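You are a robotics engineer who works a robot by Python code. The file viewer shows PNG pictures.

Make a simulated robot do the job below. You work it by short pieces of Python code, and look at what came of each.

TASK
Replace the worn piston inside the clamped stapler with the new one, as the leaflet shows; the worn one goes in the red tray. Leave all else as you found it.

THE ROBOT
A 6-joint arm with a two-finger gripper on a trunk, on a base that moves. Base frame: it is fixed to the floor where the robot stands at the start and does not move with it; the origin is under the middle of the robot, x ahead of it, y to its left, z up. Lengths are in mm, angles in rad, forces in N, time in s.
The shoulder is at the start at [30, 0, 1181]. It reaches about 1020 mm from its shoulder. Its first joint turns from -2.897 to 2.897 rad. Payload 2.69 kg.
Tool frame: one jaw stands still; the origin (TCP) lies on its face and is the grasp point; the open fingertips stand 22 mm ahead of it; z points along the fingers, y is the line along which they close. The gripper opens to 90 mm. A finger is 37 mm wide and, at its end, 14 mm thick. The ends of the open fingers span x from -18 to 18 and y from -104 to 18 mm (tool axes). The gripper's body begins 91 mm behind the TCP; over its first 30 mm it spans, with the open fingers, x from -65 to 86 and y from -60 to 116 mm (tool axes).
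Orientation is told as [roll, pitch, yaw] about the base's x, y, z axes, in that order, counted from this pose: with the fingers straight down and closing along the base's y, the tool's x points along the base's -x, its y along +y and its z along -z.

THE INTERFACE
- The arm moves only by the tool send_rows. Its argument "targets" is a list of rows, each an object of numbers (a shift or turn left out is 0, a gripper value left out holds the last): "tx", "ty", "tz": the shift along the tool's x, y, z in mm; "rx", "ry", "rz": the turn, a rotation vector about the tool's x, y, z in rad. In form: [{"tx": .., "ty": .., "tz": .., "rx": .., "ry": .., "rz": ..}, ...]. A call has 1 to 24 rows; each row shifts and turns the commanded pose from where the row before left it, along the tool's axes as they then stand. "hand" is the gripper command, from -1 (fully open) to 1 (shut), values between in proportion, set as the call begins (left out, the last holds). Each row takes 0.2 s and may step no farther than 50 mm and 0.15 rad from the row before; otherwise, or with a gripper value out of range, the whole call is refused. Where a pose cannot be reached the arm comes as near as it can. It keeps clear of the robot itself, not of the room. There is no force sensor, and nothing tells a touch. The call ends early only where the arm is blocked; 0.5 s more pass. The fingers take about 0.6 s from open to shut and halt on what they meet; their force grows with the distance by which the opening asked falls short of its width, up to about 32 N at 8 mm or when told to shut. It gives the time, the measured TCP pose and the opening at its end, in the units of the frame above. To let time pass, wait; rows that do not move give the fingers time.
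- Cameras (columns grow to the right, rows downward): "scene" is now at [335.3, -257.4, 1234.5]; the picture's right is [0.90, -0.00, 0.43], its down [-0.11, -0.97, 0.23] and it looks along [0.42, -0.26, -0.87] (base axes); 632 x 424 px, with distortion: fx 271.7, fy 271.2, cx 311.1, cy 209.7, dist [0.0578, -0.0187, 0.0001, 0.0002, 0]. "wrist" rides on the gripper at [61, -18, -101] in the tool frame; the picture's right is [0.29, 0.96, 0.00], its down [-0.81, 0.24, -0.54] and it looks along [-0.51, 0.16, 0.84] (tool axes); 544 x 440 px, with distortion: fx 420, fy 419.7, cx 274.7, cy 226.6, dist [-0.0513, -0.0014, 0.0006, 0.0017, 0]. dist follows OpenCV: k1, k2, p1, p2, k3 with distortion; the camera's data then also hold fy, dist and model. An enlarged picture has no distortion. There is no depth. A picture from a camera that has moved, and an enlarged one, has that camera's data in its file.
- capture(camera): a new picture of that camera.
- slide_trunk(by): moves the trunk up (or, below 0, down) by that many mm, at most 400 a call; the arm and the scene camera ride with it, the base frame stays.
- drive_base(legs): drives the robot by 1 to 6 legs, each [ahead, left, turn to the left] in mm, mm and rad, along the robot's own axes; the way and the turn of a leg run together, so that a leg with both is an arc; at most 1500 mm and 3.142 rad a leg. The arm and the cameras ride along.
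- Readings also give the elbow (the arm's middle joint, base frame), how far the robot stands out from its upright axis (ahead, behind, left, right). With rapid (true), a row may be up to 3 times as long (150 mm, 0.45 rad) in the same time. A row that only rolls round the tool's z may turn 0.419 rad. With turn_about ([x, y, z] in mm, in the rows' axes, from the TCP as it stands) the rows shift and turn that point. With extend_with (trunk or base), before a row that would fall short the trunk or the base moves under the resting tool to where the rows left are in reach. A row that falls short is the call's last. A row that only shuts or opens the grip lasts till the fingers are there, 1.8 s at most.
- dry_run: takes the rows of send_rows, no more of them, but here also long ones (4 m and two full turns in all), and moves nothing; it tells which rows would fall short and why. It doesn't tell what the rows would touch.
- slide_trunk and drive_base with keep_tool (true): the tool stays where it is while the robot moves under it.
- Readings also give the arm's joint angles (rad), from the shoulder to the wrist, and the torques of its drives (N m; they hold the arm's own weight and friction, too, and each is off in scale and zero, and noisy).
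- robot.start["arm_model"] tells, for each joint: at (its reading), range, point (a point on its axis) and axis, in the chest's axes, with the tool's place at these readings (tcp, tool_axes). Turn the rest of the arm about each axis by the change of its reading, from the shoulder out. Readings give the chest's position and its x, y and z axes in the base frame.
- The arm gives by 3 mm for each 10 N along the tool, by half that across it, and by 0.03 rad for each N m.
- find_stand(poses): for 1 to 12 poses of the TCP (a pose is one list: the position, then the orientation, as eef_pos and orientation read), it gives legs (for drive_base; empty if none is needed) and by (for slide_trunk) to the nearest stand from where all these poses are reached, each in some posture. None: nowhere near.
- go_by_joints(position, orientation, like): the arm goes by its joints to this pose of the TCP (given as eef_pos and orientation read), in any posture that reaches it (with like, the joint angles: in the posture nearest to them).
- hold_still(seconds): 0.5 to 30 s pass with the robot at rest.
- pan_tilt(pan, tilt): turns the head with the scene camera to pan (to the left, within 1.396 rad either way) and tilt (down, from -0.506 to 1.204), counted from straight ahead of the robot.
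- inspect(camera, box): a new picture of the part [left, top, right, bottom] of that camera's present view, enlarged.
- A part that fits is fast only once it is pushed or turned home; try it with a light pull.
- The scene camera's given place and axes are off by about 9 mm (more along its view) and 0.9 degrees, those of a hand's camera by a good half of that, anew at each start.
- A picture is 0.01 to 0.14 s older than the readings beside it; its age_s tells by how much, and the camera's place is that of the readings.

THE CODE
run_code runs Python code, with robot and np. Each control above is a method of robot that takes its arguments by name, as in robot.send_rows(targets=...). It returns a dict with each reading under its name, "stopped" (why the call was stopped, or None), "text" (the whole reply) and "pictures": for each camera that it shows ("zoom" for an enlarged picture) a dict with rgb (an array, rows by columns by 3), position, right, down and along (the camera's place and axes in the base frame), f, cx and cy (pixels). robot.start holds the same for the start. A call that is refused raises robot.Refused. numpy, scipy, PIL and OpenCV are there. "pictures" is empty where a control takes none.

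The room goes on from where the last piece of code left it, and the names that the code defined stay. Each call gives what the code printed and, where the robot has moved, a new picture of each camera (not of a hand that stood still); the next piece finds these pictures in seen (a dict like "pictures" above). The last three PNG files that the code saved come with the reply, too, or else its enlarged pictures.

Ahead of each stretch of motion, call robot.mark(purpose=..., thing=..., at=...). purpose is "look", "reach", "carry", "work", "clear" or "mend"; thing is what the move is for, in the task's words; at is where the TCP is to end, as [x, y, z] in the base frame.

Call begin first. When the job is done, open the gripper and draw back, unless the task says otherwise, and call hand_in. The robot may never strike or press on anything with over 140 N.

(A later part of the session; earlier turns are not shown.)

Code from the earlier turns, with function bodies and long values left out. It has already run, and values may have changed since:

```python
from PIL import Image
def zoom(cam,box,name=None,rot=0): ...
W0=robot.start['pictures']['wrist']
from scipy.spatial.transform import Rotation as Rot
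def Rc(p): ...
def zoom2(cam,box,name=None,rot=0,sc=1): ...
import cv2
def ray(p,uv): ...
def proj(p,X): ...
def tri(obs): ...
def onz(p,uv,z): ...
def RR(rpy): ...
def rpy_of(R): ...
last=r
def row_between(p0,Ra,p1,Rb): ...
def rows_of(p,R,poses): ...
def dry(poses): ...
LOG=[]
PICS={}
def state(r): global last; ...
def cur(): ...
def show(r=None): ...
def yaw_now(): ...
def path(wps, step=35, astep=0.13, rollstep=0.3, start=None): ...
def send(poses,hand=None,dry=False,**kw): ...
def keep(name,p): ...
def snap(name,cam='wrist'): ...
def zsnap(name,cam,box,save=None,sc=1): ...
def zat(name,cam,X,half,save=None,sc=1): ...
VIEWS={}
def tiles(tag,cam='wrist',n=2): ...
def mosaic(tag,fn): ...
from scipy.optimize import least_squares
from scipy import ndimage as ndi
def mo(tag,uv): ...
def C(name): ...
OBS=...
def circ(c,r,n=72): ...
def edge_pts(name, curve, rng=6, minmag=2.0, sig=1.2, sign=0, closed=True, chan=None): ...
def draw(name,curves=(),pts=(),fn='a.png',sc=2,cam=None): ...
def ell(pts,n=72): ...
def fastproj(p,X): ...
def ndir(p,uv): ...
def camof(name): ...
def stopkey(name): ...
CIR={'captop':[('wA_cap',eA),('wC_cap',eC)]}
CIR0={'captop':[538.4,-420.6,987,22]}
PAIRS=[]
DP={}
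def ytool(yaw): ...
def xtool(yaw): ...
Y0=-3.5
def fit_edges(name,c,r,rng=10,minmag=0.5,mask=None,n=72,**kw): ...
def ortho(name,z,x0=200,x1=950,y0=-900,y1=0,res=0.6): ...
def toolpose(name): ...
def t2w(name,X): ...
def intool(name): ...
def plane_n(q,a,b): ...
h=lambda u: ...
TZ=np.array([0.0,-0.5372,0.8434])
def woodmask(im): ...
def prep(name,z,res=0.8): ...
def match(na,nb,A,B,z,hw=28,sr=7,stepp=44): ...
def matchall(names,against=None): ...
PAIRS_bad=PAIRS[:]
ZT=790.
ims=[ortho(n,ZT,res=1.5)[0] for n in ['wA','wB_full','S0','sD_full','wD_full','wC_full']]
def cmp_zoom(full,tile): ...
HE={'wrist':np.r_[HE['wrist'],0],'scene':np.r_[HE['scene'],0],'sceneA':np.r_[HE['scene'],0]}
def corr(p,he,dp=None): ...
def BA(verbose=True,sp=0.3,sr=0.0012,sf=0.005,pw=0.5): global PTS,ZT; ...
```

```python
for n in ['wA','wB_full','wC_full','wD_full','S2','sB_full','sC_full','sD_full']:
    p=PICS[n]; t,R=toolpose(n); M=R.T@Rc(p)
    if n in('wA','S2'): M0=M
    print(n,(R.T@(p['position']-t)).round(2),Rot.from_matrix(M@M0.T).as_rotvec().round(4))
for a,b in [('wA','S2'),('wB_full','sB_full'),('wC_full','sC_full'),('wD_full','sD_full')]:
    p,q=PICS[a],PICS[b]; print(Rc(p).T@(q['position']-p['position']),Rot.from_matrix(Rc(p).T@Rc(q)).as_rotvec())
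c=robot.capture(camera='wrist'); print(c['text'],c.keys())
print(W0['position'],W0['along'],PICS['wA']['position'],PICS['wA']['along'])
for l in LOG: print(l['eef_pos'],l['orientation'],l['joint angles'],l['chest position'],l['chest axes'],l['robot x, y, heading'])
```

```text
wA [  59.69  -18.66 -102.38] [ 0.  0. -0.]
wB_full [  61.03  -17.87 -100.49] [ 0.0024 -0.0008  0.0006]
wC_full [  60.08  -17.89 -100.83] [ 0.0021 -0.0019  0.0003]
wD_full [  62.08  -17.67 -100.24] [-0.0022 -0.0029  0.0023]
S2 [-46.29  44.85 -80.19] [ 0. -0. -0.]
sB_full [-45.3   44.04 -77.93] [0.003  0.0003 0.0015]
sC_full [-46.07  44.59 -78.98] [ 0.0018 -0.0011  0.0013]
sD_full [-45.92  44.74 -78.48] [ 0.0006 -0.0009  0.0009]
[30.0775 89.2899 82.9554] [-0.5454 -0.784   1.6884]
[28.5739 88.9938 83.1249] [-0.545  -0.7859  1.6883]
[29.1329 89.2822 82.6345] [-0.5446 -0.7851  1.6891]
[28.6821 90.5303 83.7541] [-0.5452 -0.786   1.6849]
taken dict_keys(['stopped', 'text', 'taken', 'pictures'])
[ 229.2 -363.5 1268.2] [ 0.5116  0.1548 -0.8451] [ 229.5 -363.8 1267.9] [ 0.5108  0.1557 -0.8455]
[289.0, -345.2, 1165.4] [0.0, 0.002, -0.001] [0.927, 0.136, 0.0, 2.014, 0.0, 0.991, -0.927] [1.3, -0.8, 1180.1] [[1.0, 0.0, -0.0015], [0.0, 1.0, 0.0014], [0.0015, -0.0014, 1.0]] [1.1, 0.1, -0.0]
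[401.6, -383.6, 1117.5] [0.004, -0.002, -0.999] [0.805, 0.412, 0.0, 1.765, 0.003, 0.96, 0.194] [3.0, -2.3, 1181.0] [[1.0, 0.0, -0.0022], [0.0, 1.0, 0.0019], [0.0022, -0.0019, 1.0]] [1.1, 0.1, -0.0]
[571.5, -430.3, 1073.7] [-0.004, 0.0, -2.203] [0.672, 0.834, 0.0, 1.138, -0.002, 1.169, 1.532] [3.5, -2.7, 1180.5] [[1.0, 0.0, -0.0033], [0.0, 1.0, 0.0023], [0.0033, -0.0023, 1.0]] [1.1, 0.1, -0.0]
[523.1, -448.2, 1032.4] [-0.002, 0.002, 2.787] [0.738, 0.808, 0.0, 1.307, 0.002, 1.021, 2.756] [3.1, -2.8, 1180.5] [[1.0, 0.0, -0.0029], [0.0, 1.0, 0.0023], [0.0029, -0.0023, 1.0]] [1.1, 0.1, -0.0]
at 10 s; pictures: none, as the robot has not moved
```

```python
def orth(M):
    u,_,vt=np.linalg.svd(M); return u@vt
WN=['wA','wB_full','wC_full','wD_full']; SN=['S2','sB_full','sC_full','sD_full']
MNT={}
for cam,ns in (('wrist',WN),('scene',SN)):
    MNT[cam]=(np.mean([PICS[n]['Rt'].T@(PICS[n]['position']-PICS[n]['tcp']) for n in ns],0),orth(np.mean([PICS[n]['Rt'].T@Rc(PICS[n]) for n in ns],0)))
MNT['wrist']=(np.array([60.85,-18.0,-101.0]),MNT['wrist'][1])
print(MNT)
def fuse(tcp,Rt,pw,ps):
    Rs=[Rt]+[orth(Rc(p))@MNT[c][1].T for c,p in (('wrist',pw),('scene',ps))]
    R=orth(np.mean(Rs,0))
    ts=[tcp]+[p['position']-R@MNT[c][0] for c,p in (('wrist',pw),('scene',ps))]
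    return np.mean(ts,0),R,np.array(ts)-np.mean(ts,0)
FUSED={}
for a,b in zip(WN,SN):
    t,R,d=fuse(PICS[a]['tcp'],PICS[a]['Rt'],PICS[a],PICS[b]); FUSED[stopkey(a)]=(t,R); print(t,rpy_of(R),d.round(2).tolist())
def refit(p,cam):
    if cam not in MNT or p.get('fused'): return
    t,R=FUSED[tuple(np.round(p['tcp'],1))]; p['raw']=(p['position'],Rc(p))
    p['position']=t+R@MNT[cam][0]; p['right'],p['down'],p['along']=(R@MNT[cam][1]).T; p.pop('_R',None); p['fused']=True
for n,p in PICS.items(): refit(p,camof(n))
RAWS=[]
def state(r):
    global last,POSE
    last=r; LOG.append({k:v for k,v in r.items() if k not in('pictures','text')})
    pw=robot.capture(camera='wrist')['pictures']['wrist']; ps=robot.capture(camera='scene')['pictures']['scene']
    tcp=np.array(r['eef_pos'],float); Rt=RR(r['orientation'])
    t,R,d=fuse(tcp,Rt,pw,ps); FUSED[tuple(np.round(tcp,1))]=(t,R); POSE=(t,R)
    RAWS.append((tcp,Rt,pw['position'],Rc(pw),ps['position'],Rc(ps)))
    return r
def cur(): return POSE
def keep(name,p,cam=None):
    p=dict(p); p['tcp']=np.array(last['eef_pos'],float); p['Rt']=RR(last['orientation']); PICS[name]=p
    p['cam']=cam; refit(p,cam); return p
def snap(name,cam='wrist'): return keep(name,robot.capture(camera=cam)['pictures'][cam],cam)
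def zsnap(name,cam,box,save=None,sc=1):
    p=keep(name,robot.inspect(camera=cam,box=[int(round(b)) for b in box])['pictures']['zoom'],cam)
    if save:
        im=Image.fromarray(p['rgb'])
        if sc!=1: im=im.resize((int(im.width*sc),int(im.height*sc)),Image.LANCZOS)
        im.save(save)
    return p
def zat(name,cam,X,half,save=None,sc=1):
    snap('_t',cam); u,v=fastproj(C('_t'),np.array(X,float))[0]
    h,w=PICS['_t']['rgb'].shape[:2]; hv=half*h/w
    u=min(max(u,half),w-half); v=min(max(v,hv),h-hv)
    return zsnap(name,cam,[u-half,v-hv,u+half,v+hv],save,sc)
def toolpose(name): return FUSED[stopkey(name)]
def show(r=None):
    r=r or last
    print('t',r['time'],'pos',POSE[0].round(2),'rpy',rpy_of(POSE[1]).round(4),'w',r['gripper_width'],'stopped',r['stopped']); print('  q',r['joint angles'],'tau',r['joint torques'])
def path(wps,step=35,astep=0.13,start=None):
    if start is None:
        p=POSE[0].copy(); o=rpy_of(POSE[1]); o[2]+=2*np.pi*round((yaw_now()-o[2])/(2*np.pi))
    else: p,o=np.array(start[0],float),np.array(start[1],float)
    out=[]
    for w in wps:
        q=np.array(w[0],float);oo=np.array(w[1],float); st=w[2] if len(w)>2 else step
        n=int(max(1,np.ceil(np.linalg.norm(q-p)/st),np.ceil(np.linalg.norm(oo-o)/astep)))
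        for i in range(1,n+1): out.append((p+(q-p)*i/n,RR(o+(oo-o)*i/n)))
        p,o=q,oo
    return out
POSE=FUSED[stopkey('wD_full')]
BA(sf=0.003,sp=0.35,sr=0.0008)
```

```text
{'wrist': (array([  60.85,  -18.  , -101.  ]), array([[ 0.2887, -0.808 , -0.5136],
       [ 0.9574,  0.2434,  0.1553],
       [-0.0005, -0.5366,  0.8439]])), 'scene': (array([-45.8969,  44.5518, -78.8968]), array([[-0.877 ,  0.3022, -0.3735],
       [-0.0001, -0.7775, -0.6289],
       [-0.4804, -0.5515,  0.6819]]))}
[ 289.4906 -345.2812 1166.2826] [ 0.0006  0.0026 -0.0004] [[-0.49, 0.08, -0.88], [0.6, -0.48, 0.47], [-0.11, 0.4, 0.41]]
[ 401.281  -383.4676 1117.0174] [ 0.0028 -0.0016 -0.9991] [[0.32, -0.13, 0.48], [0.21, 0.05, -0.07], [-0.52, 0.08, -0.41]]
[ 571.31   -430.5785 1073.678 ] [-0.0046 -0.0004 -2.203 ] [[0.19, 0.28, 0.02], [-0.25, -0.4, -0.14], [0.06, 0.12, 0.12]]
[ 523.3629 -448.5498 1032.0018] [-0.0008  0.0013  2.7865] [[-0.26, 0.35, 0.4], [0.68, -0.44, -0.3], [-0.42, 0.09, -0.1]]
wrist [-2.7341  0.9317 -2.3725  0.0063  0.0053 -0.0019 -0.0006] +- [0.4588 0.4384 0.2898 0.0007 0.0014 0.0022 0.0014]
scene [-6.1938 -5.5846  8.0516  0.0027 -0.0098  0.0076 -0.002 ] +- [0.407  0.4443 0.4321 0.0015 0.0017 0.0019 0.0014]
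sceneA [-7.5249  0.325  11.3636  0.0044 -0.0071  0.0098 -0.002 ] +- [0.5947 0.7673 0.7315 0.0017 0.0012 0.0023 0.0014]
ZT 790.2493889074302 1.084378975834202 cost 111.31392757134054
captop [ 536.8  -420.06  988.39   21.84] [0.33 0.33 0.66 0.07]
knot1 [ 379.7 -531.9  790.6]
knot2 [ 719.4 -553.8  790.7]
T1 [ 444.8 -434.9  818.7]
T2 [ 425.5 -501.3  818.7]
btnr [ 648.6 -306.6  854.6]
btfr [ 695.1 -320.1  855.6]
bbnr [ 650.  -307.   788.7]
ptop [ 678.8 -284.9  901.9]
leafin [ 758.6 -493.9  802.1]
knot1b [ 399.  -552.9  790.4]
hole [ 695.4 -227.6  856.2]
btnl [ 680.4 -192.7  856.1]
btfl [ 726.9 -206.6  856.6]
[ 289.  -345.2 1165.4] [ 0.3973 -0.07    0.2436  0.0004 -0.0008  0.0006]
[ 401.6 -383.6 1117.5] [-0.3465  0.0962 -0.0569  0.0001  0.0007 -0.    ]
[ 523.1 -448.2 1032.4] [-0.202  -0.2099 -0.195  -0.0008 -0.0007 -0.0002]
[ 571.5 -430.3 1073.7] [ 0.1514  0.1837  0.0085 -0.0002  0.0005 -0.0004]
{'prior': 0.65, 'knot1': 0.67, 'knot2': 0.3, 'T1': 0.83, 'T2': 0.41, 'btnr': 0.26, 'btfr': 0.62, 'bbnr': 0.57, 'ptop': 0.79, 'leafin': 0.06, 'knot1b': 0.17, 'hole': 0.01, 'btnl': 0.01, 'btfl': 0.16, 'captopwA_cap': 0.27, 'captopwC_cap': 0.34, 'captopwD_cap': 0.67, 'captopsC_cap': 0.69, 'wA-wB_full': 0.32, 'wA-wC_full': 0.4, 'wA-S0': 0.32, 'wA-sB_full': 0.56, 'wA-sC_full': 0.98, 'wA-sD_full': 0.43, 'wB_full-wC_full': 0.5, 'wB_full-wD_full': 0.59, 'wB_full-S0': 0.33, 'wB_full-sB_full': 0.61, 'wB_full-sC_full': 0.76, 'wB_full-sD_full': 0.53, 'wC_full-wD_full': 0.15, 'wC_full-S0': 0.35, 'wC_full-sB_full': 0.56, 'wC_full-sC_full': 0.78, 'wD_full-S0': 0.62, 'wD_full-sB_full': 0.54, 'wD_full-sC_full': 0.51, 'wD_full-sD_full': 1.27, 'S0-sB_full': 0.42, 'S0-sC_full': 0.49, 'S0-sD_full': 0.45, 'sB_full-sC_full': 0.27}
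at 10 s; pictures: none, as the robot has not moved
```

```python
AX=CIR0['captop'][:2].copy(); ZCAP=CIR0['captop'][2]
def at(axis,r,yaw,z,dx=0): 
    p=np.r_[axis[:2],z]+r*ytool(yaw)+dx*xtool(yaw); return (p,[0,0,yaw])
RC=24.4
robot.mark(purpose='reach',thing='cap of the stapler',at=at(AX,RC,Y0,991)[0].round(1).tolist())
r=send(path([at(AX,28,Y0,1014),at(AX,25.6,Y0,991)],step=12),hand=-0.6)
print('target',at(AX,25.6,Y0,991)[0])
snap('wE_full'); zat('wE_cap','wrist',np.r_[AX,ZCAP],150,'a.png',2); snap('sE_full','scene')
```

```text
t 11.5 pos [ 527.39 -445.88  992.68] rpy [-0.0018  0.0006  2.7875] w 72.1 stopped None
  q [0.733, 0.862, 0.0, 1.318, 0.002, 0.958, 2.761] tau [-0.03, -29.43, 0.78, -9.83, 0.07, -0.04, -0.15]
target [ 527.8214 -444.0374  991.    ]
at 11 s; pictures: scene, wrist, a.png
```

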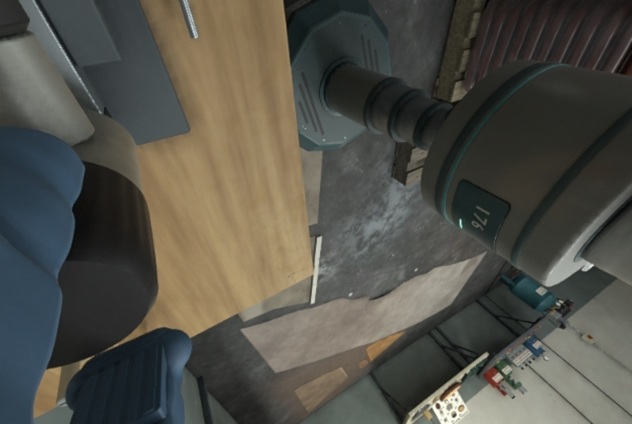

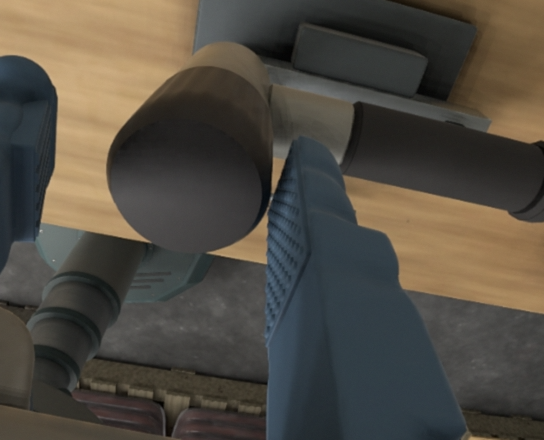

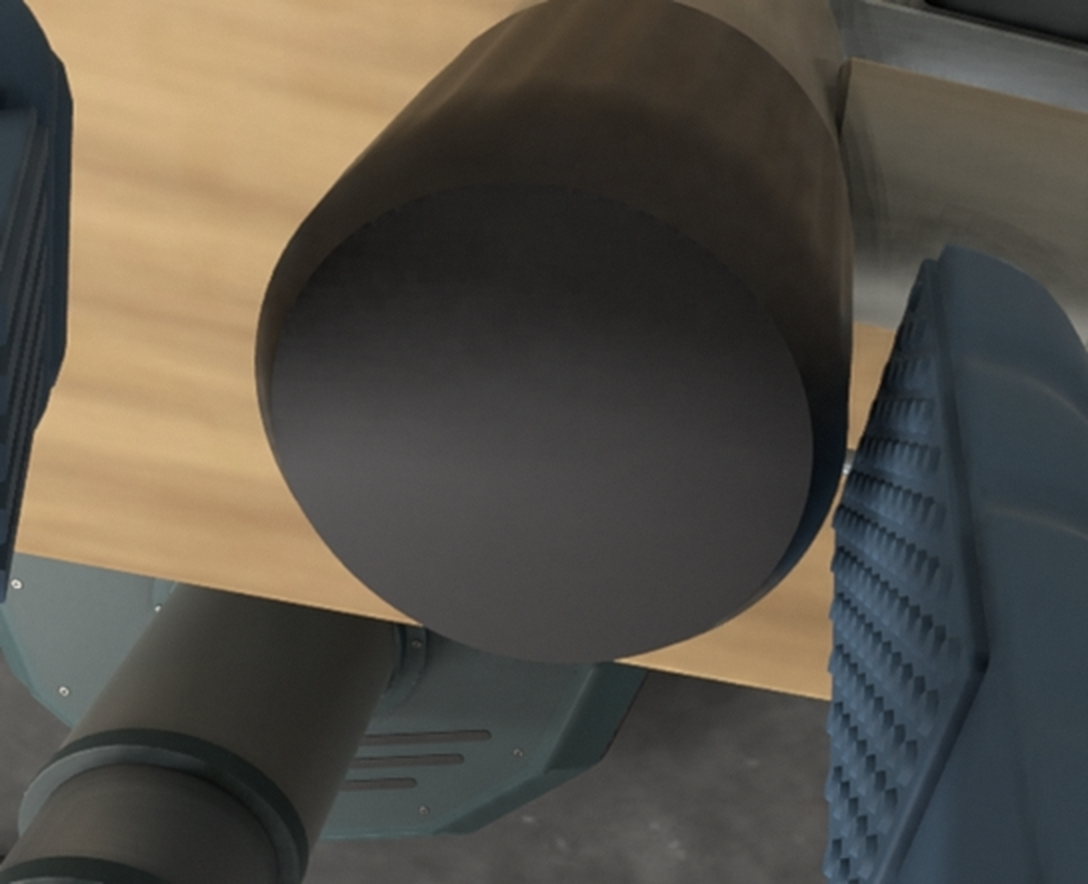

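```python
def fit_circle(name,e,z=None,r=None,c0=None):
    c=C(name); d=ndir(c,e)@Rc(c).T
    def f(x):
        zz=z if z is not None else x[2]; rr=r if r is not None else x[2]
        h=c['position'][:2]+d[:,:2]*((zz-c['position'][2])/d[:,2])[:,None]
        return np.linalg.norm(h-x[:2],axis=1)-rr
    s=least_squares(f,np.array(c0,float),loss='soft_l1',f_scale=0.08)
    X=np.r_[s.x[:2],z if z is not None else s.x[2]]; rr=r if r is not None else s.x[2]
    t,R=toolpose(name)
    print(name,'centre',X.round(2),'r',round(rr,2),'rms',np.sqrt(np.mean(s.fun**2)).round(3),'n',len(e),'tool',(R.T@(X-t)).round(2)); return X,rr
eE=fit_edges('wE_cap',np.r_[AX,ZCAP],21.84,rng=6,minmag=0.4)
draw('wE_cap',pts=eE)
fit_circle('wE_cap',eE,z=ZCAP,c0=[*AX,22]); fit_circle('wE_cap',eE,r=21.84,c0=[*AX,ZCAP])
def sil(name,axis,r,z0,z1,n=15):
    c=C(name); d=np.array(axis[:2])-c['position'][:2]; L=np.linalg.norm(d); a0=np.arctan2(-d[1],-d[0]); da=np.arccos(r/L)
    return [fastproj(c,np.c_[np.full(n,axis[0]+r*np.cos(a0+s*da)),np.full(n,axis[1]+r*np.sin(a0+s*da)),np.linspace(z0,z1,n)]) for s in(1,-1)]
def sil_meas(name,axis,r,z0,z1,rng=6,minmag=1.0,**kw):
    # signed distance of the tangent planes from the axis, per side
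    c=C(name); out=[]; E=[]
    for s,cv in zip((1,-1),sil(name,axis,r,z0,z1)):
        e=edge_pts(name,cv,rng=rng,minmag=minmag,closed=False,**kw)
        if len(e)==0: out.append(None); continue
        d=(ndir(c,e)@Rc(c).T)[:,:2]; d/=np.linalg.norm(d,axis=1)[:,None]; w=np.array(axis[:2])-c['position'][:2]
        out.append(np.abs(d[:,0]*w[1]-d[:,1]*w[0])); E+=list(e)
    return out,E
for n in ['wE_cap','wD_cap','wA_cap','wC_cap']:
    o,E=sil_meas(n,AX,24.5,ZCAP-8,ZCAP-45); print(n,[None if a is None else (np.median(a).round(2),a.std().round(2)) for a in o])
```

```text
wE_cap centre [ 536.92 -419.25  988.39] r 21.82 rms 0.436 n 72 tool [ -0.31 -28.27   4.34]
wE_cap centre [ 536.88 -419.23  988.32] r 21.84 rms 0.436 n 72 tool [ -0.35 -28.28   4.41]
wE_cap [(np.float64(25.38), np.float64(0.06)), (np.float64(24.09), np.float64(0.11))]
wD_cap [(np.float64(25.37), np.float64(0.08)), (np.float64(24.38), np.float64(0.48))]
wA_cap [(np.float64(25.42), np.float64(0.1)), (np.float64(24.82), np.float64(0.08))]
wC_cap [(np.float64(24.74), np.float64(0.2)), (np.float64(25.14), np.float64(0.04))]
at 11 s; pictures: a.png
```

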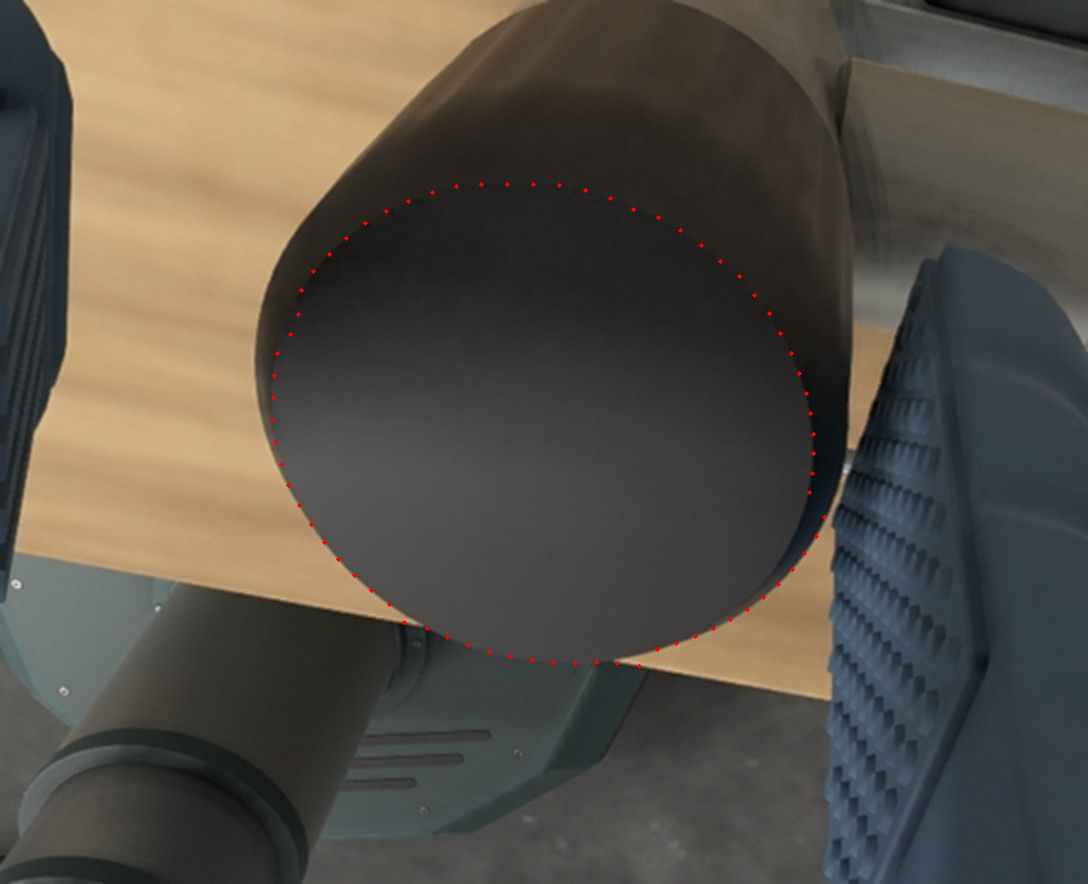

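```python
def rows(rs,hand=None,**kw):
    a=dict(targets=rs,**kw)
    if hand is not None: a['hand']=hand
    r=state(robot.send_rows(**a)); show(r); return r
r=rows([dict(ty=-3.3,tx=-0.3,tz=1.5),{},{},{},{}],hand=1)
snap('wF_full'); zat('wF_cap','wrist',np.r_[AX,ZCAP],180,'a.png',2); snap('sF_full','scene')
eF=fit_edges('wF_cap',np.r_[AX,ZCAP],21.84,rng=6,minmag=0.4)
fit_circle('wF_cap',eF,r=21.84,c0=[*AX,ZCAP])
```

```text
t 12.7 pos [ 528.11 -442.62  990.15] rpy [ 0.0065 -0.0016  2.7797] w 48.5 stopped None
  q [0.723, 0.86, 0.0, 1.326, -0.009, 0.949, 2.784] tau [-1.21, -29.57, 0.73, -11.12, 0.3, -0.08, -0.1]
wF_cap centre [ 536.19 -419.73  987.67] r 21.84 rms 0.322 n 72 tool [ -0.54 -24.29   2.32]
at 13 s; pictures: scene, wrist, a.png
```

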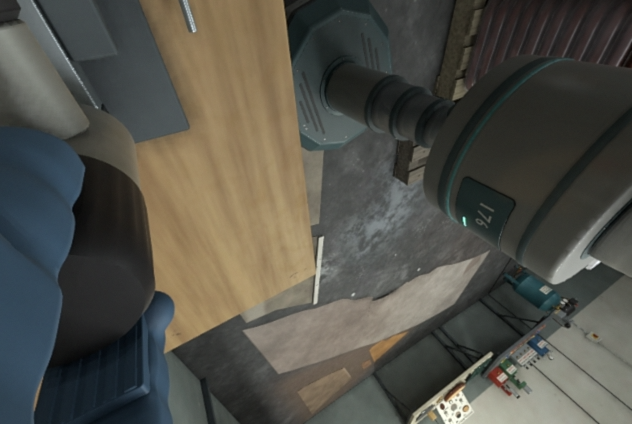

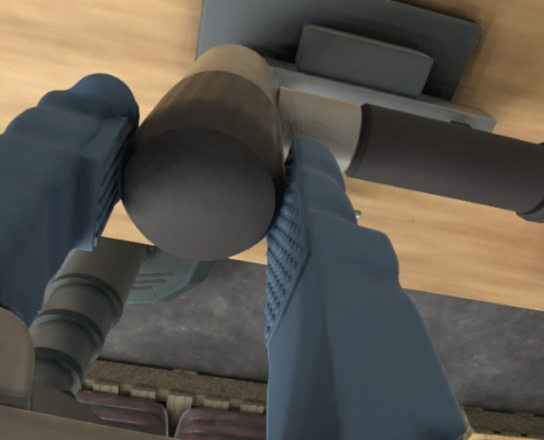

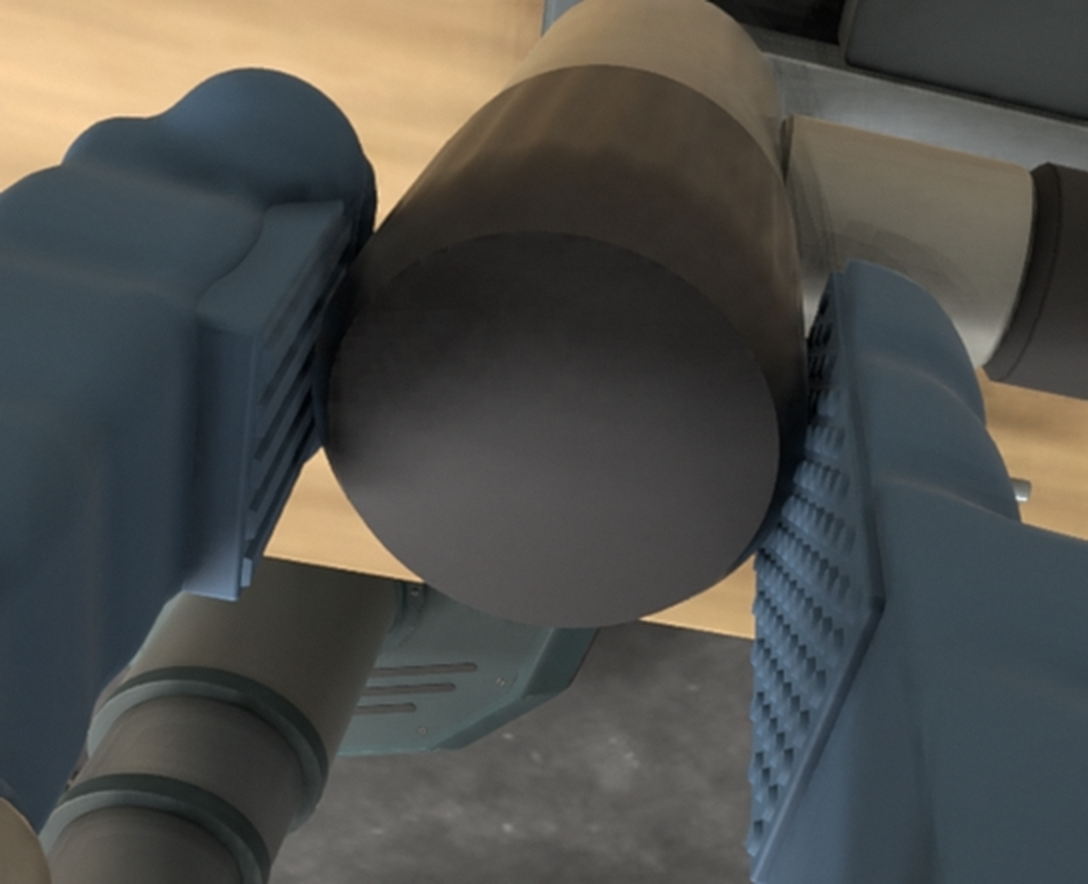

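```python
def turn_rows(total,rise,mx=0.3):
    n=int(np.ceil(abs(total)/mx))+2; w=np.ones(n); w[0]=w[-1]=0.35; w[1]=w[-2]=0.7; w/=w.sum()
    return [dict(rz=float(-total*k),tz=float(-rise*k)) for k in w]
TA=[-0.5,-24.3,0]
rs=turn_rows(5.65,2.0); print(len(rs),rs[5])
try: print(robot.dry_run(targets=rs,turn_about=TA)['text'])
except Exception as e: print('dry',e)
robot.mark(purpose='work',thing='cap of the stapler',at=at(AX,24.3,Y0+5.65,992)[0].round(1).tolist())
r=rows(rs,turn_about=TA)
snap('wG_full'); zat('wG_cap','wrist',np.r_[AX,ZCAP],180,'a.png',2); snap('sG_full','scene')
eG=fit_edges('wG_cap',np.r_[AX,ZCAP+2],21.84,rng=6,minmag=0.4)
fit_circle('wG_cap',eG,r=21.84,c0=[*AX,ZCAP])
```

```text
21 {'rz': -0.2958115183246073, 'tz': -0.10471204188481674}
every row is in reach
Traceback (most recent call last):
  File "code32", line 9, in <module>
    r=rows(rs,turn_about=TA)
  File "code31", line 4, in rows
    r=state(robot.send_rows(**a)); show(r); return r
            ~~~~~~~~~~~~~~~^^^^^
Refused: row 2 steps farther than a row can; nothing moved
at 13 s; pictures: scene, wrist
```

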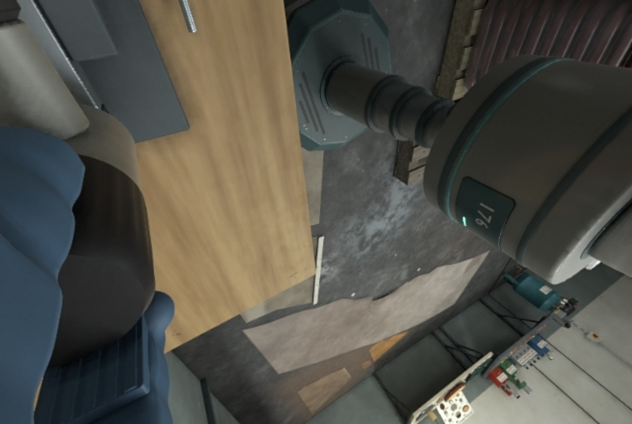

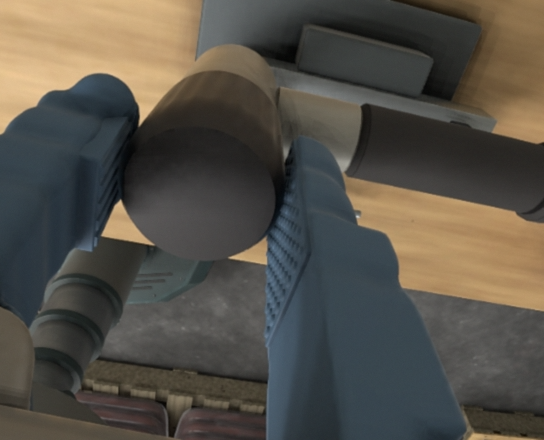

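```python
def turn_rows(total,rise,mx=0.148):
    n=int(np.ceil(abs(total)/mx)); return [dict(rz=float(-total/n),tz=float(-rise/n)) for k in range(n)]
r=rows(turn_rows(2.8,1.0),turn_about=TA)
snap('wG_full'); zat('wG_cap','wrist',np.r_[AX,ZCAP],180,'a.png',2); snap('sG_full','scene')
eG=fit_edges('wG_cap',np.r_[AX,ZCAP+1],21.84,rng=6,minmag=0.4)
fit_circle('wG_cap',eG,r=21.84,c0=[*AX,ZCAP])
zat('wG_seam','wrist',np.r_[AX-25*xtool(yaw_now())*-1,930],60,'b.png',1.5)
```

```text
t 16.8 pos [ 553.21 -401.01  990.85] rpy [ 0.0038 -0.0025 -0.6965] w 48.5 stopped None
  q [0.656, 0.838, 0.0, 1.37, 0.005, 0.927, 0.037] tau [-1.89, -30.57, 0.85, -8.74, 0.04, 1.28, -0.06]
wG_cap centre [ 537.91 -420.04  988.4 ] r 21.84 rms 0.531 n 70 tool [ -0.47 -24.43   2.36]
Traceback (most recent call last):
  File "code33", line 7, in <module>
    zat('wG_seam','wrist',np.r_[AX-25*xtool(yaw_now())*-1,930],60,'b.png',1.5)
                                ~~^~~~~~~~~~~~~~~~~~~~~~~
ValueError: operands could not be broadcast together with shapes (2,) (3,)
at 17 s; pictures: scene, wrist, a.png
```

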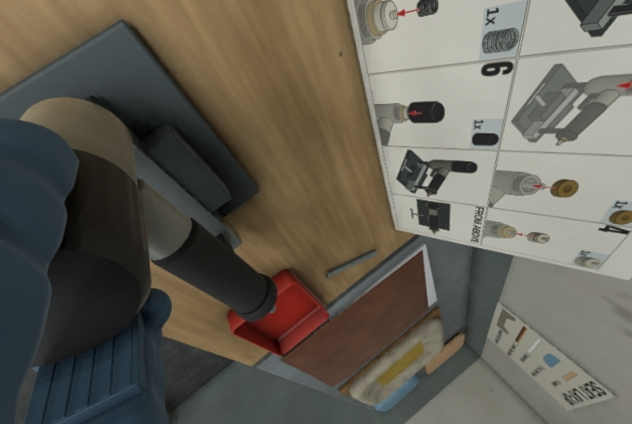

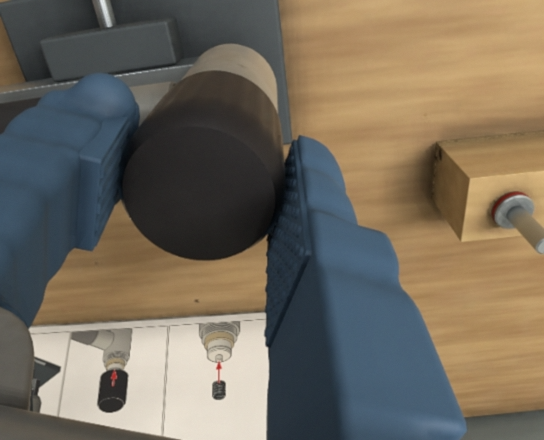

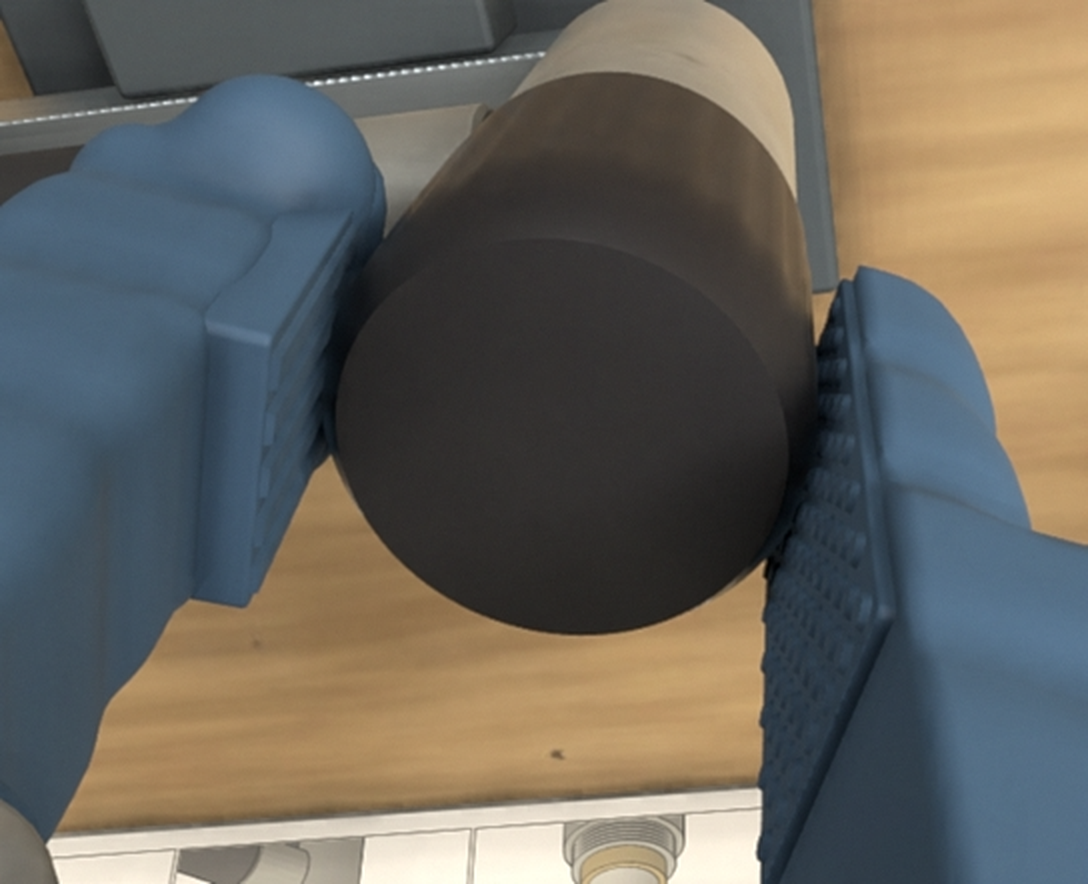

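```python
tiles('wG'); tiles('sG','scene')
zsnap('wG_p','wrist',[430,160,544,270],'a.png',1.5)
zsnap('sG_l1','scene',[480,130,632,280],'b.png',1.5)
zsnap('sG_l2','scene',[350,0,540,150],'c.png',1.5)
r=rows(turn_rows(2.85,1.0),turn_about=TA)
snap('wH_full'); zat('wH_cap','wrist',np.r_[AX,ZCAP],180); snap('sH_full','scene')
eH=fit_edges('wH_cap',np.r_[AX,ZCAP+1],21.84,rng=6,minmag=0.4)
fit_circle('wH_cap',eH,r=21.84,c0=[*AX,ZCAP])
```

```text
t 21.2 pos [ 516.93 -432.78  991.97] rpy [ 0.0051 -0.0034  2.1514] w 48.5 stopped None
  q [0.726, 0.824, 0.0, 1.395, -0.005, 0.923, -2.875] tau [-0.41, -34.53, 0.78, -14.38, -0.13, -0.76, 0.06]
wH_cap centre [ 536.92 -419.06  989.46] r 21.84 rms 0.166 n 72 tool [ -0.5  -24.25   2.39]
at 21 s; pictures: scene, wrist, a.png, b.png, c.png
```

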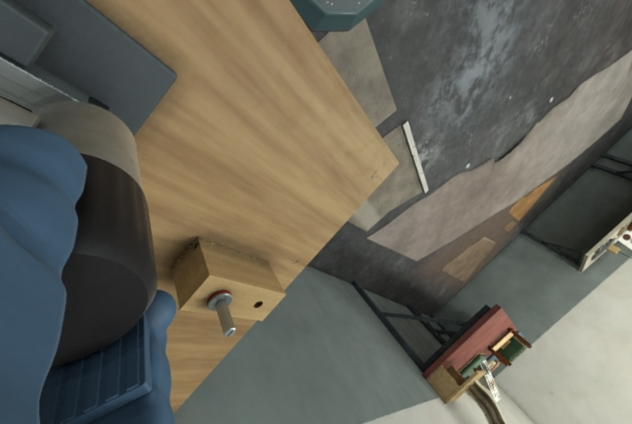

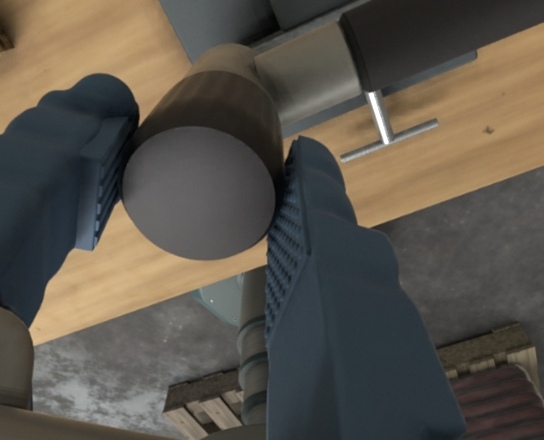

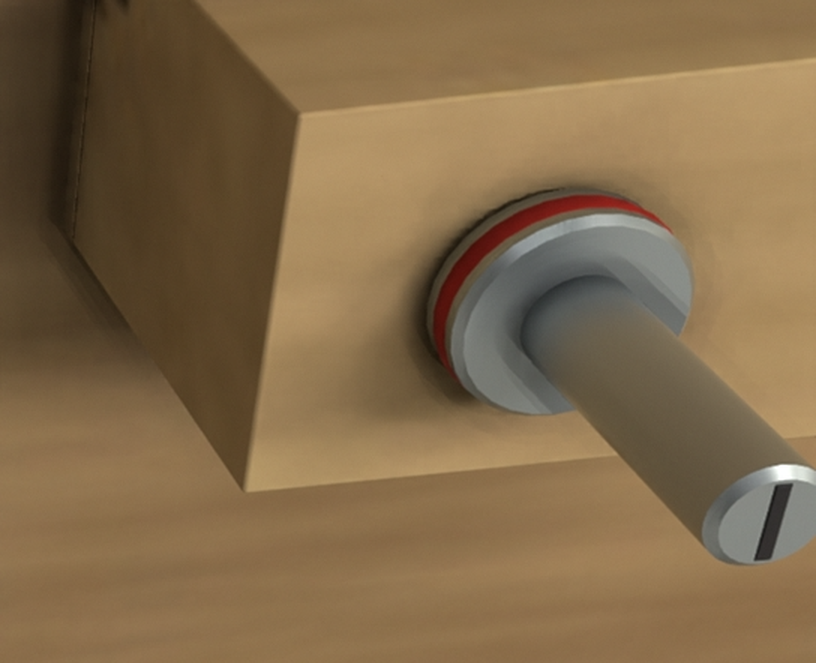

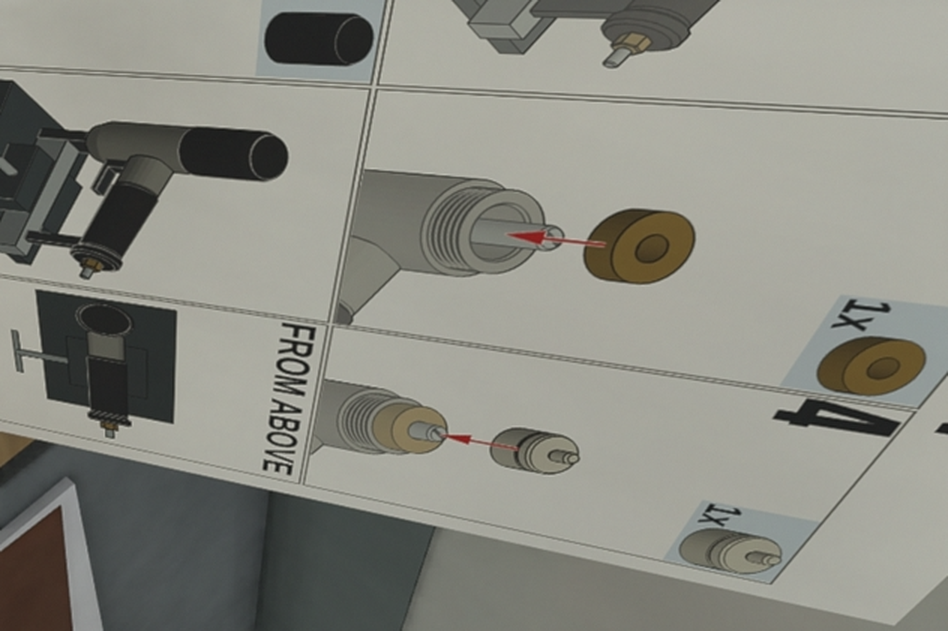

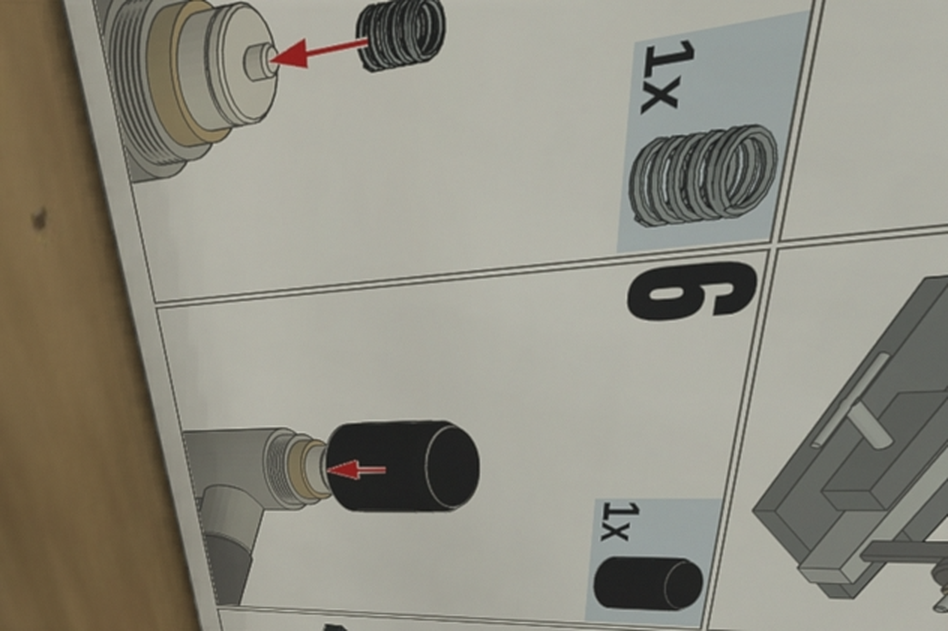

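```python
tiles('sH','scene'); tiles('wH')
zsnap('sH_seam','scene',[60,120,180,240],'a.png',1.5)
r=rows([dict(tz=-2.5),{}])
snap('wI_full'); zat('wI_cap','wrist',np.r_[AX,ZCAP],180); snap('sI_full','scene')
eI=fit_edges('wI_cap',np.r_[AX,ZCAP+2],21.84,rng=6,minmag=0.4)
fit_circle('wI_cap',eI,r=21.84,c0=[*AX,ZCAP])
zsnap('sI_seam','scene',[60,120,180,240],'b.png',1.5)
```

```text
t 21.6 pos [ 516.94 -432.74  992.04] rpy [ 0.0054 -0.0031  2.1499] w 48.5 stopped None
  q [0.726, 0.822, 0.0, 1.398, -0.005, 0.922, -2.873] tau [-0.6, -38.3, 0.59, -15.6, -0.09, -0.46, 0.02]
wI_cap centre [ 536.95 -419.01  989.47] r 21.84 rms 0.189 n 72 tool [ -0.53 -24.27   2.43]
at 22 s; pictures: scene, wrist, a.png, b.png
```

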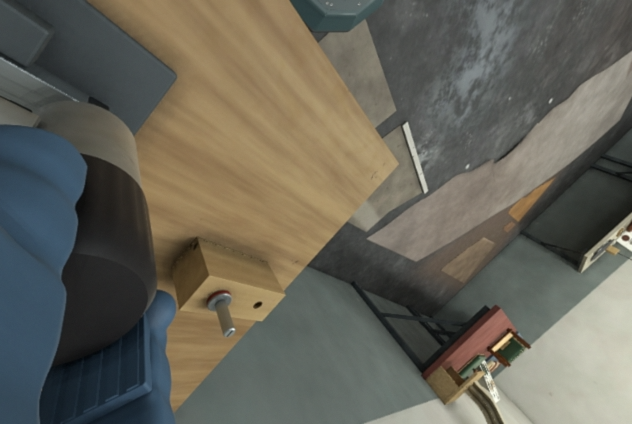

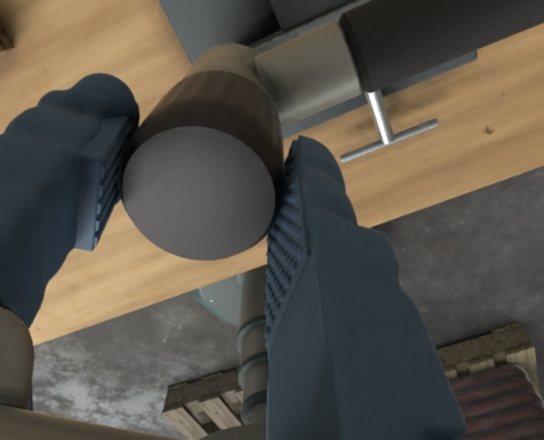

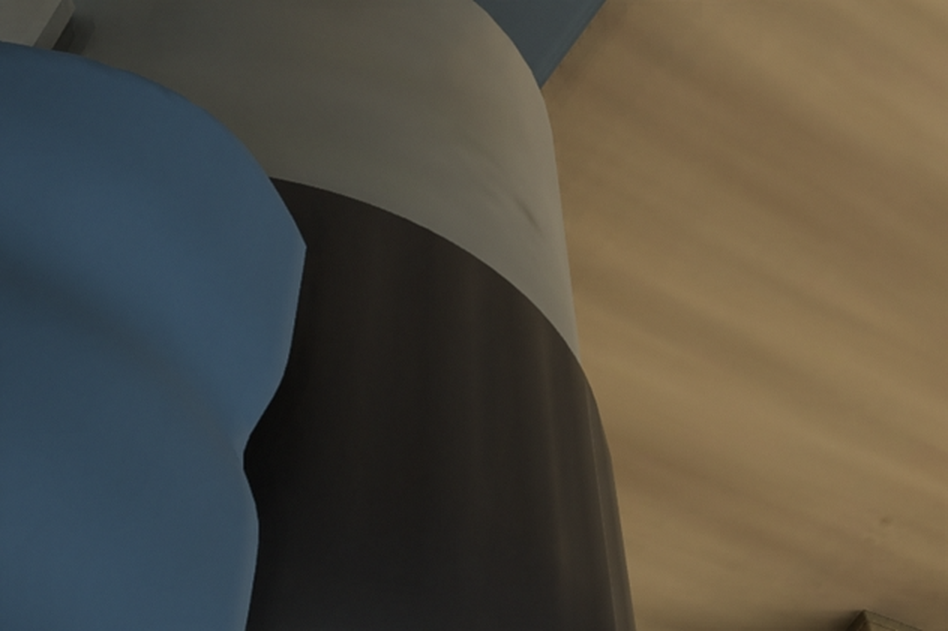

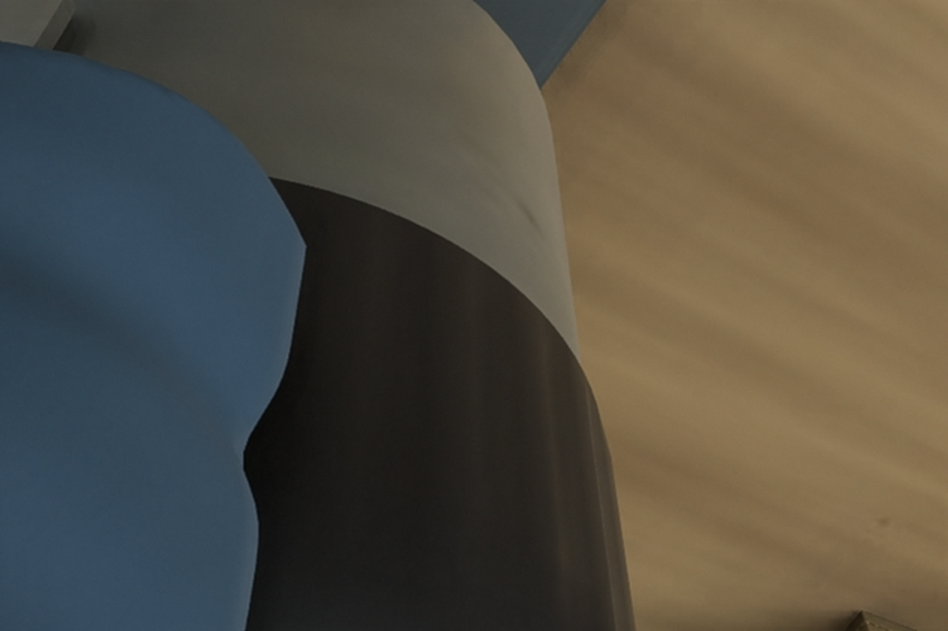

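```python
CMD=[POSE[0]+np.array([0,0,4.5]),POSE[1].copy()]; TRK=[]
def apply_rows(rs,ta=None):
    p,R=CMD; ta=np.zeros(3) if ta is None else np.array(ta,float)
    for w in rs:
        t=np.array([w.get(k,0) for k in('tx','ty','tz')],float); D=Rot.from_rotvec([w.get(k,0) for k in('rx','ry','rz')]).as_matrix()
        c=p+R@(ta+t); R=R@D; p=c-R@ta
    CMD[0],CMD[1]=p,R
def rows(rs,hand=None,quiet=False,**kw):
    while rs:
        a=dict(targets=rs[:24],**kw)
        if hand is not None: a['hand']=hand
        r=robot.send_rows(**a); apply_rows(rs[:24],kw.get('turn_about')); rs=rs[24:]
        if r['stopped']: break
    state(r); show(r); e=POSE[0]-CMD[0]; w=Rot.from_matrix(POSE[1]@CMD[1].T).as_rotvec(); TRK.append((POSE[0],e,w))
    print('  actual-cmd',e.round(2),w.round(4)); return r
def hand_for(w): return float(np.clip(1-2*w/90,-1,1))
robot.mark(purpose='reach',thing='cap of the stapler',at=at(AX,24.3,Y0,992)[0].round(1).tolist())
r=rows([dict(tz=4.5),{},dict(ty=4.0)],hand=hand_for(64))
snap('wJ_full'); zat('wJ_cap','wrist',np.r_[AX,ZCAP],180,'a.png',1.5); snap('sJ_full','scene')
eJ=fit_edges('wJ_cap',np.r_[AX,ZCAP+2],21.84,rng=6,minmag=0.4)
fit_circle('wJ_cap',eJ,r=21.84,c0=[*AX,ZCAP])
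```

```text
t 22.6 pos [ 513.53 -435.35  992.8 ] rpy [0.0048 0.0049 2.1499] w 63.8 stopped None
  q [0.731, 0.82, 0.0, 1.403, -0.007, 0.911, -2.876] tau [-0.51, -28.79, 0.56, -9.68, 0.0, -0.03, -0.1]
  actual-cmd [-0.03 -0.42  0.74] [-0.0063 -0.0049 -0.    ]
wJ_cap centre [ 536.96 -418.93  989.48] r 21.84 rms 0.504 n 72 tool [ -0.94 -28.61   3.18]
at 23 s; pictures: scene, wrist, a.png
```

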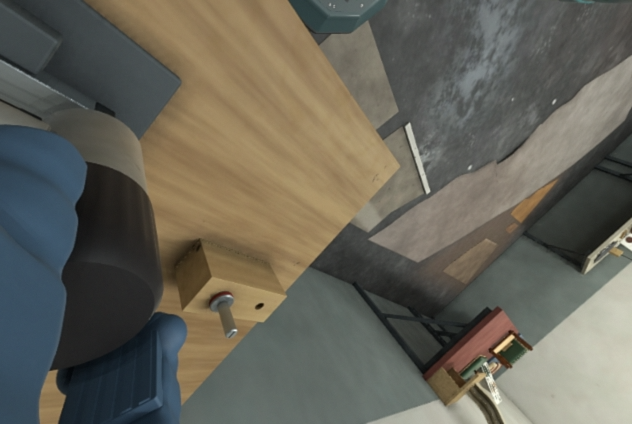

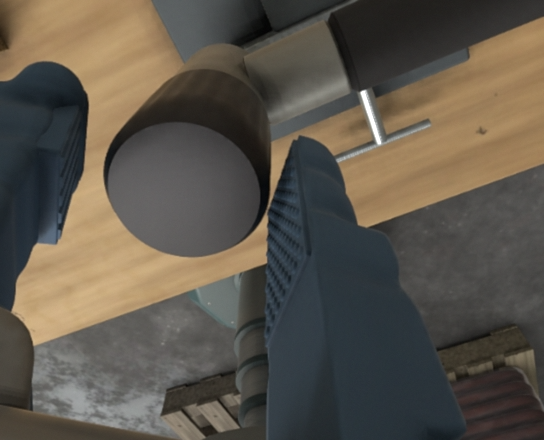

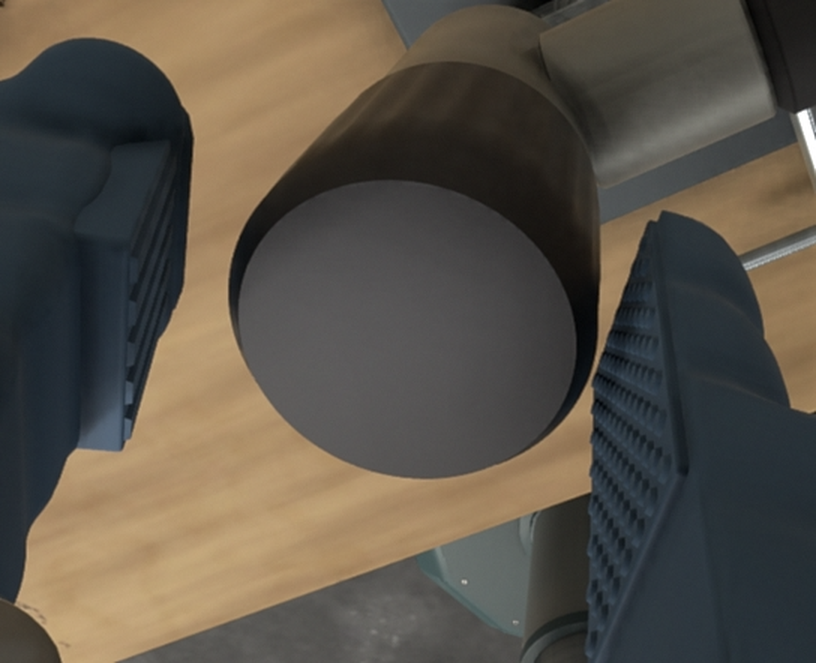

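```python
CMD[0]=POSE[0].copy(); CMD[1]=POSE[1].copy()
TB=[-0.6,-28.6,0]
def spin(total,mx):
    n=int(np.ceil(abs(total)/mx))+1; w=np.ones(n); w[0]=w[-1]=0.5; w/=w.sum(); return [dict(rz=float(-total*k)) for k in w]
try:
    r=rows(spin(-5.7,0.26),turn_about=TB)
except robot.Refused as e:
    print(e); r=rows(turn_rows(-5.7,0),turn_about=TB)
snap('wK_full'); zat('wK_cap','wrist',np.r_[AX,ZCAP],180,'a.png',1.5); snap('sK_full','scene')
eK=fit_edges('wK_cap',np.r_[AX,ZCAP+1],21.84,rng=6,minmag=0.4)
fit_circle('wK_cap',eK,r=21.84,c0=[*AX,ZCAP])
```

```text
row 2 steps farther than a row can; nothing moved
t 31.8 pos [ 527.32 -446.01  992.82] rpy [ 0.0031 -0.0032  2.7271] w 63.8 stopped None
  q [0.731, 0.862, 0.0, 1.318, -0.005, 0.96, 2.829] tau [-0.24, -28.9, 0.66, -10.46, -0.01, 0.15, -0.15]
  actual-cmd [ 0.99 -0.33 -0.03] [ 0.0052  0.0028 -0.006 ]
wK_cap centre [ 537.27 -419.43  989.44] r 21.84 rms 0.486 n 71 tool [ -1.59 -28.35   3.31]
at 32 s; pictures: scene, wrist, a.png
```

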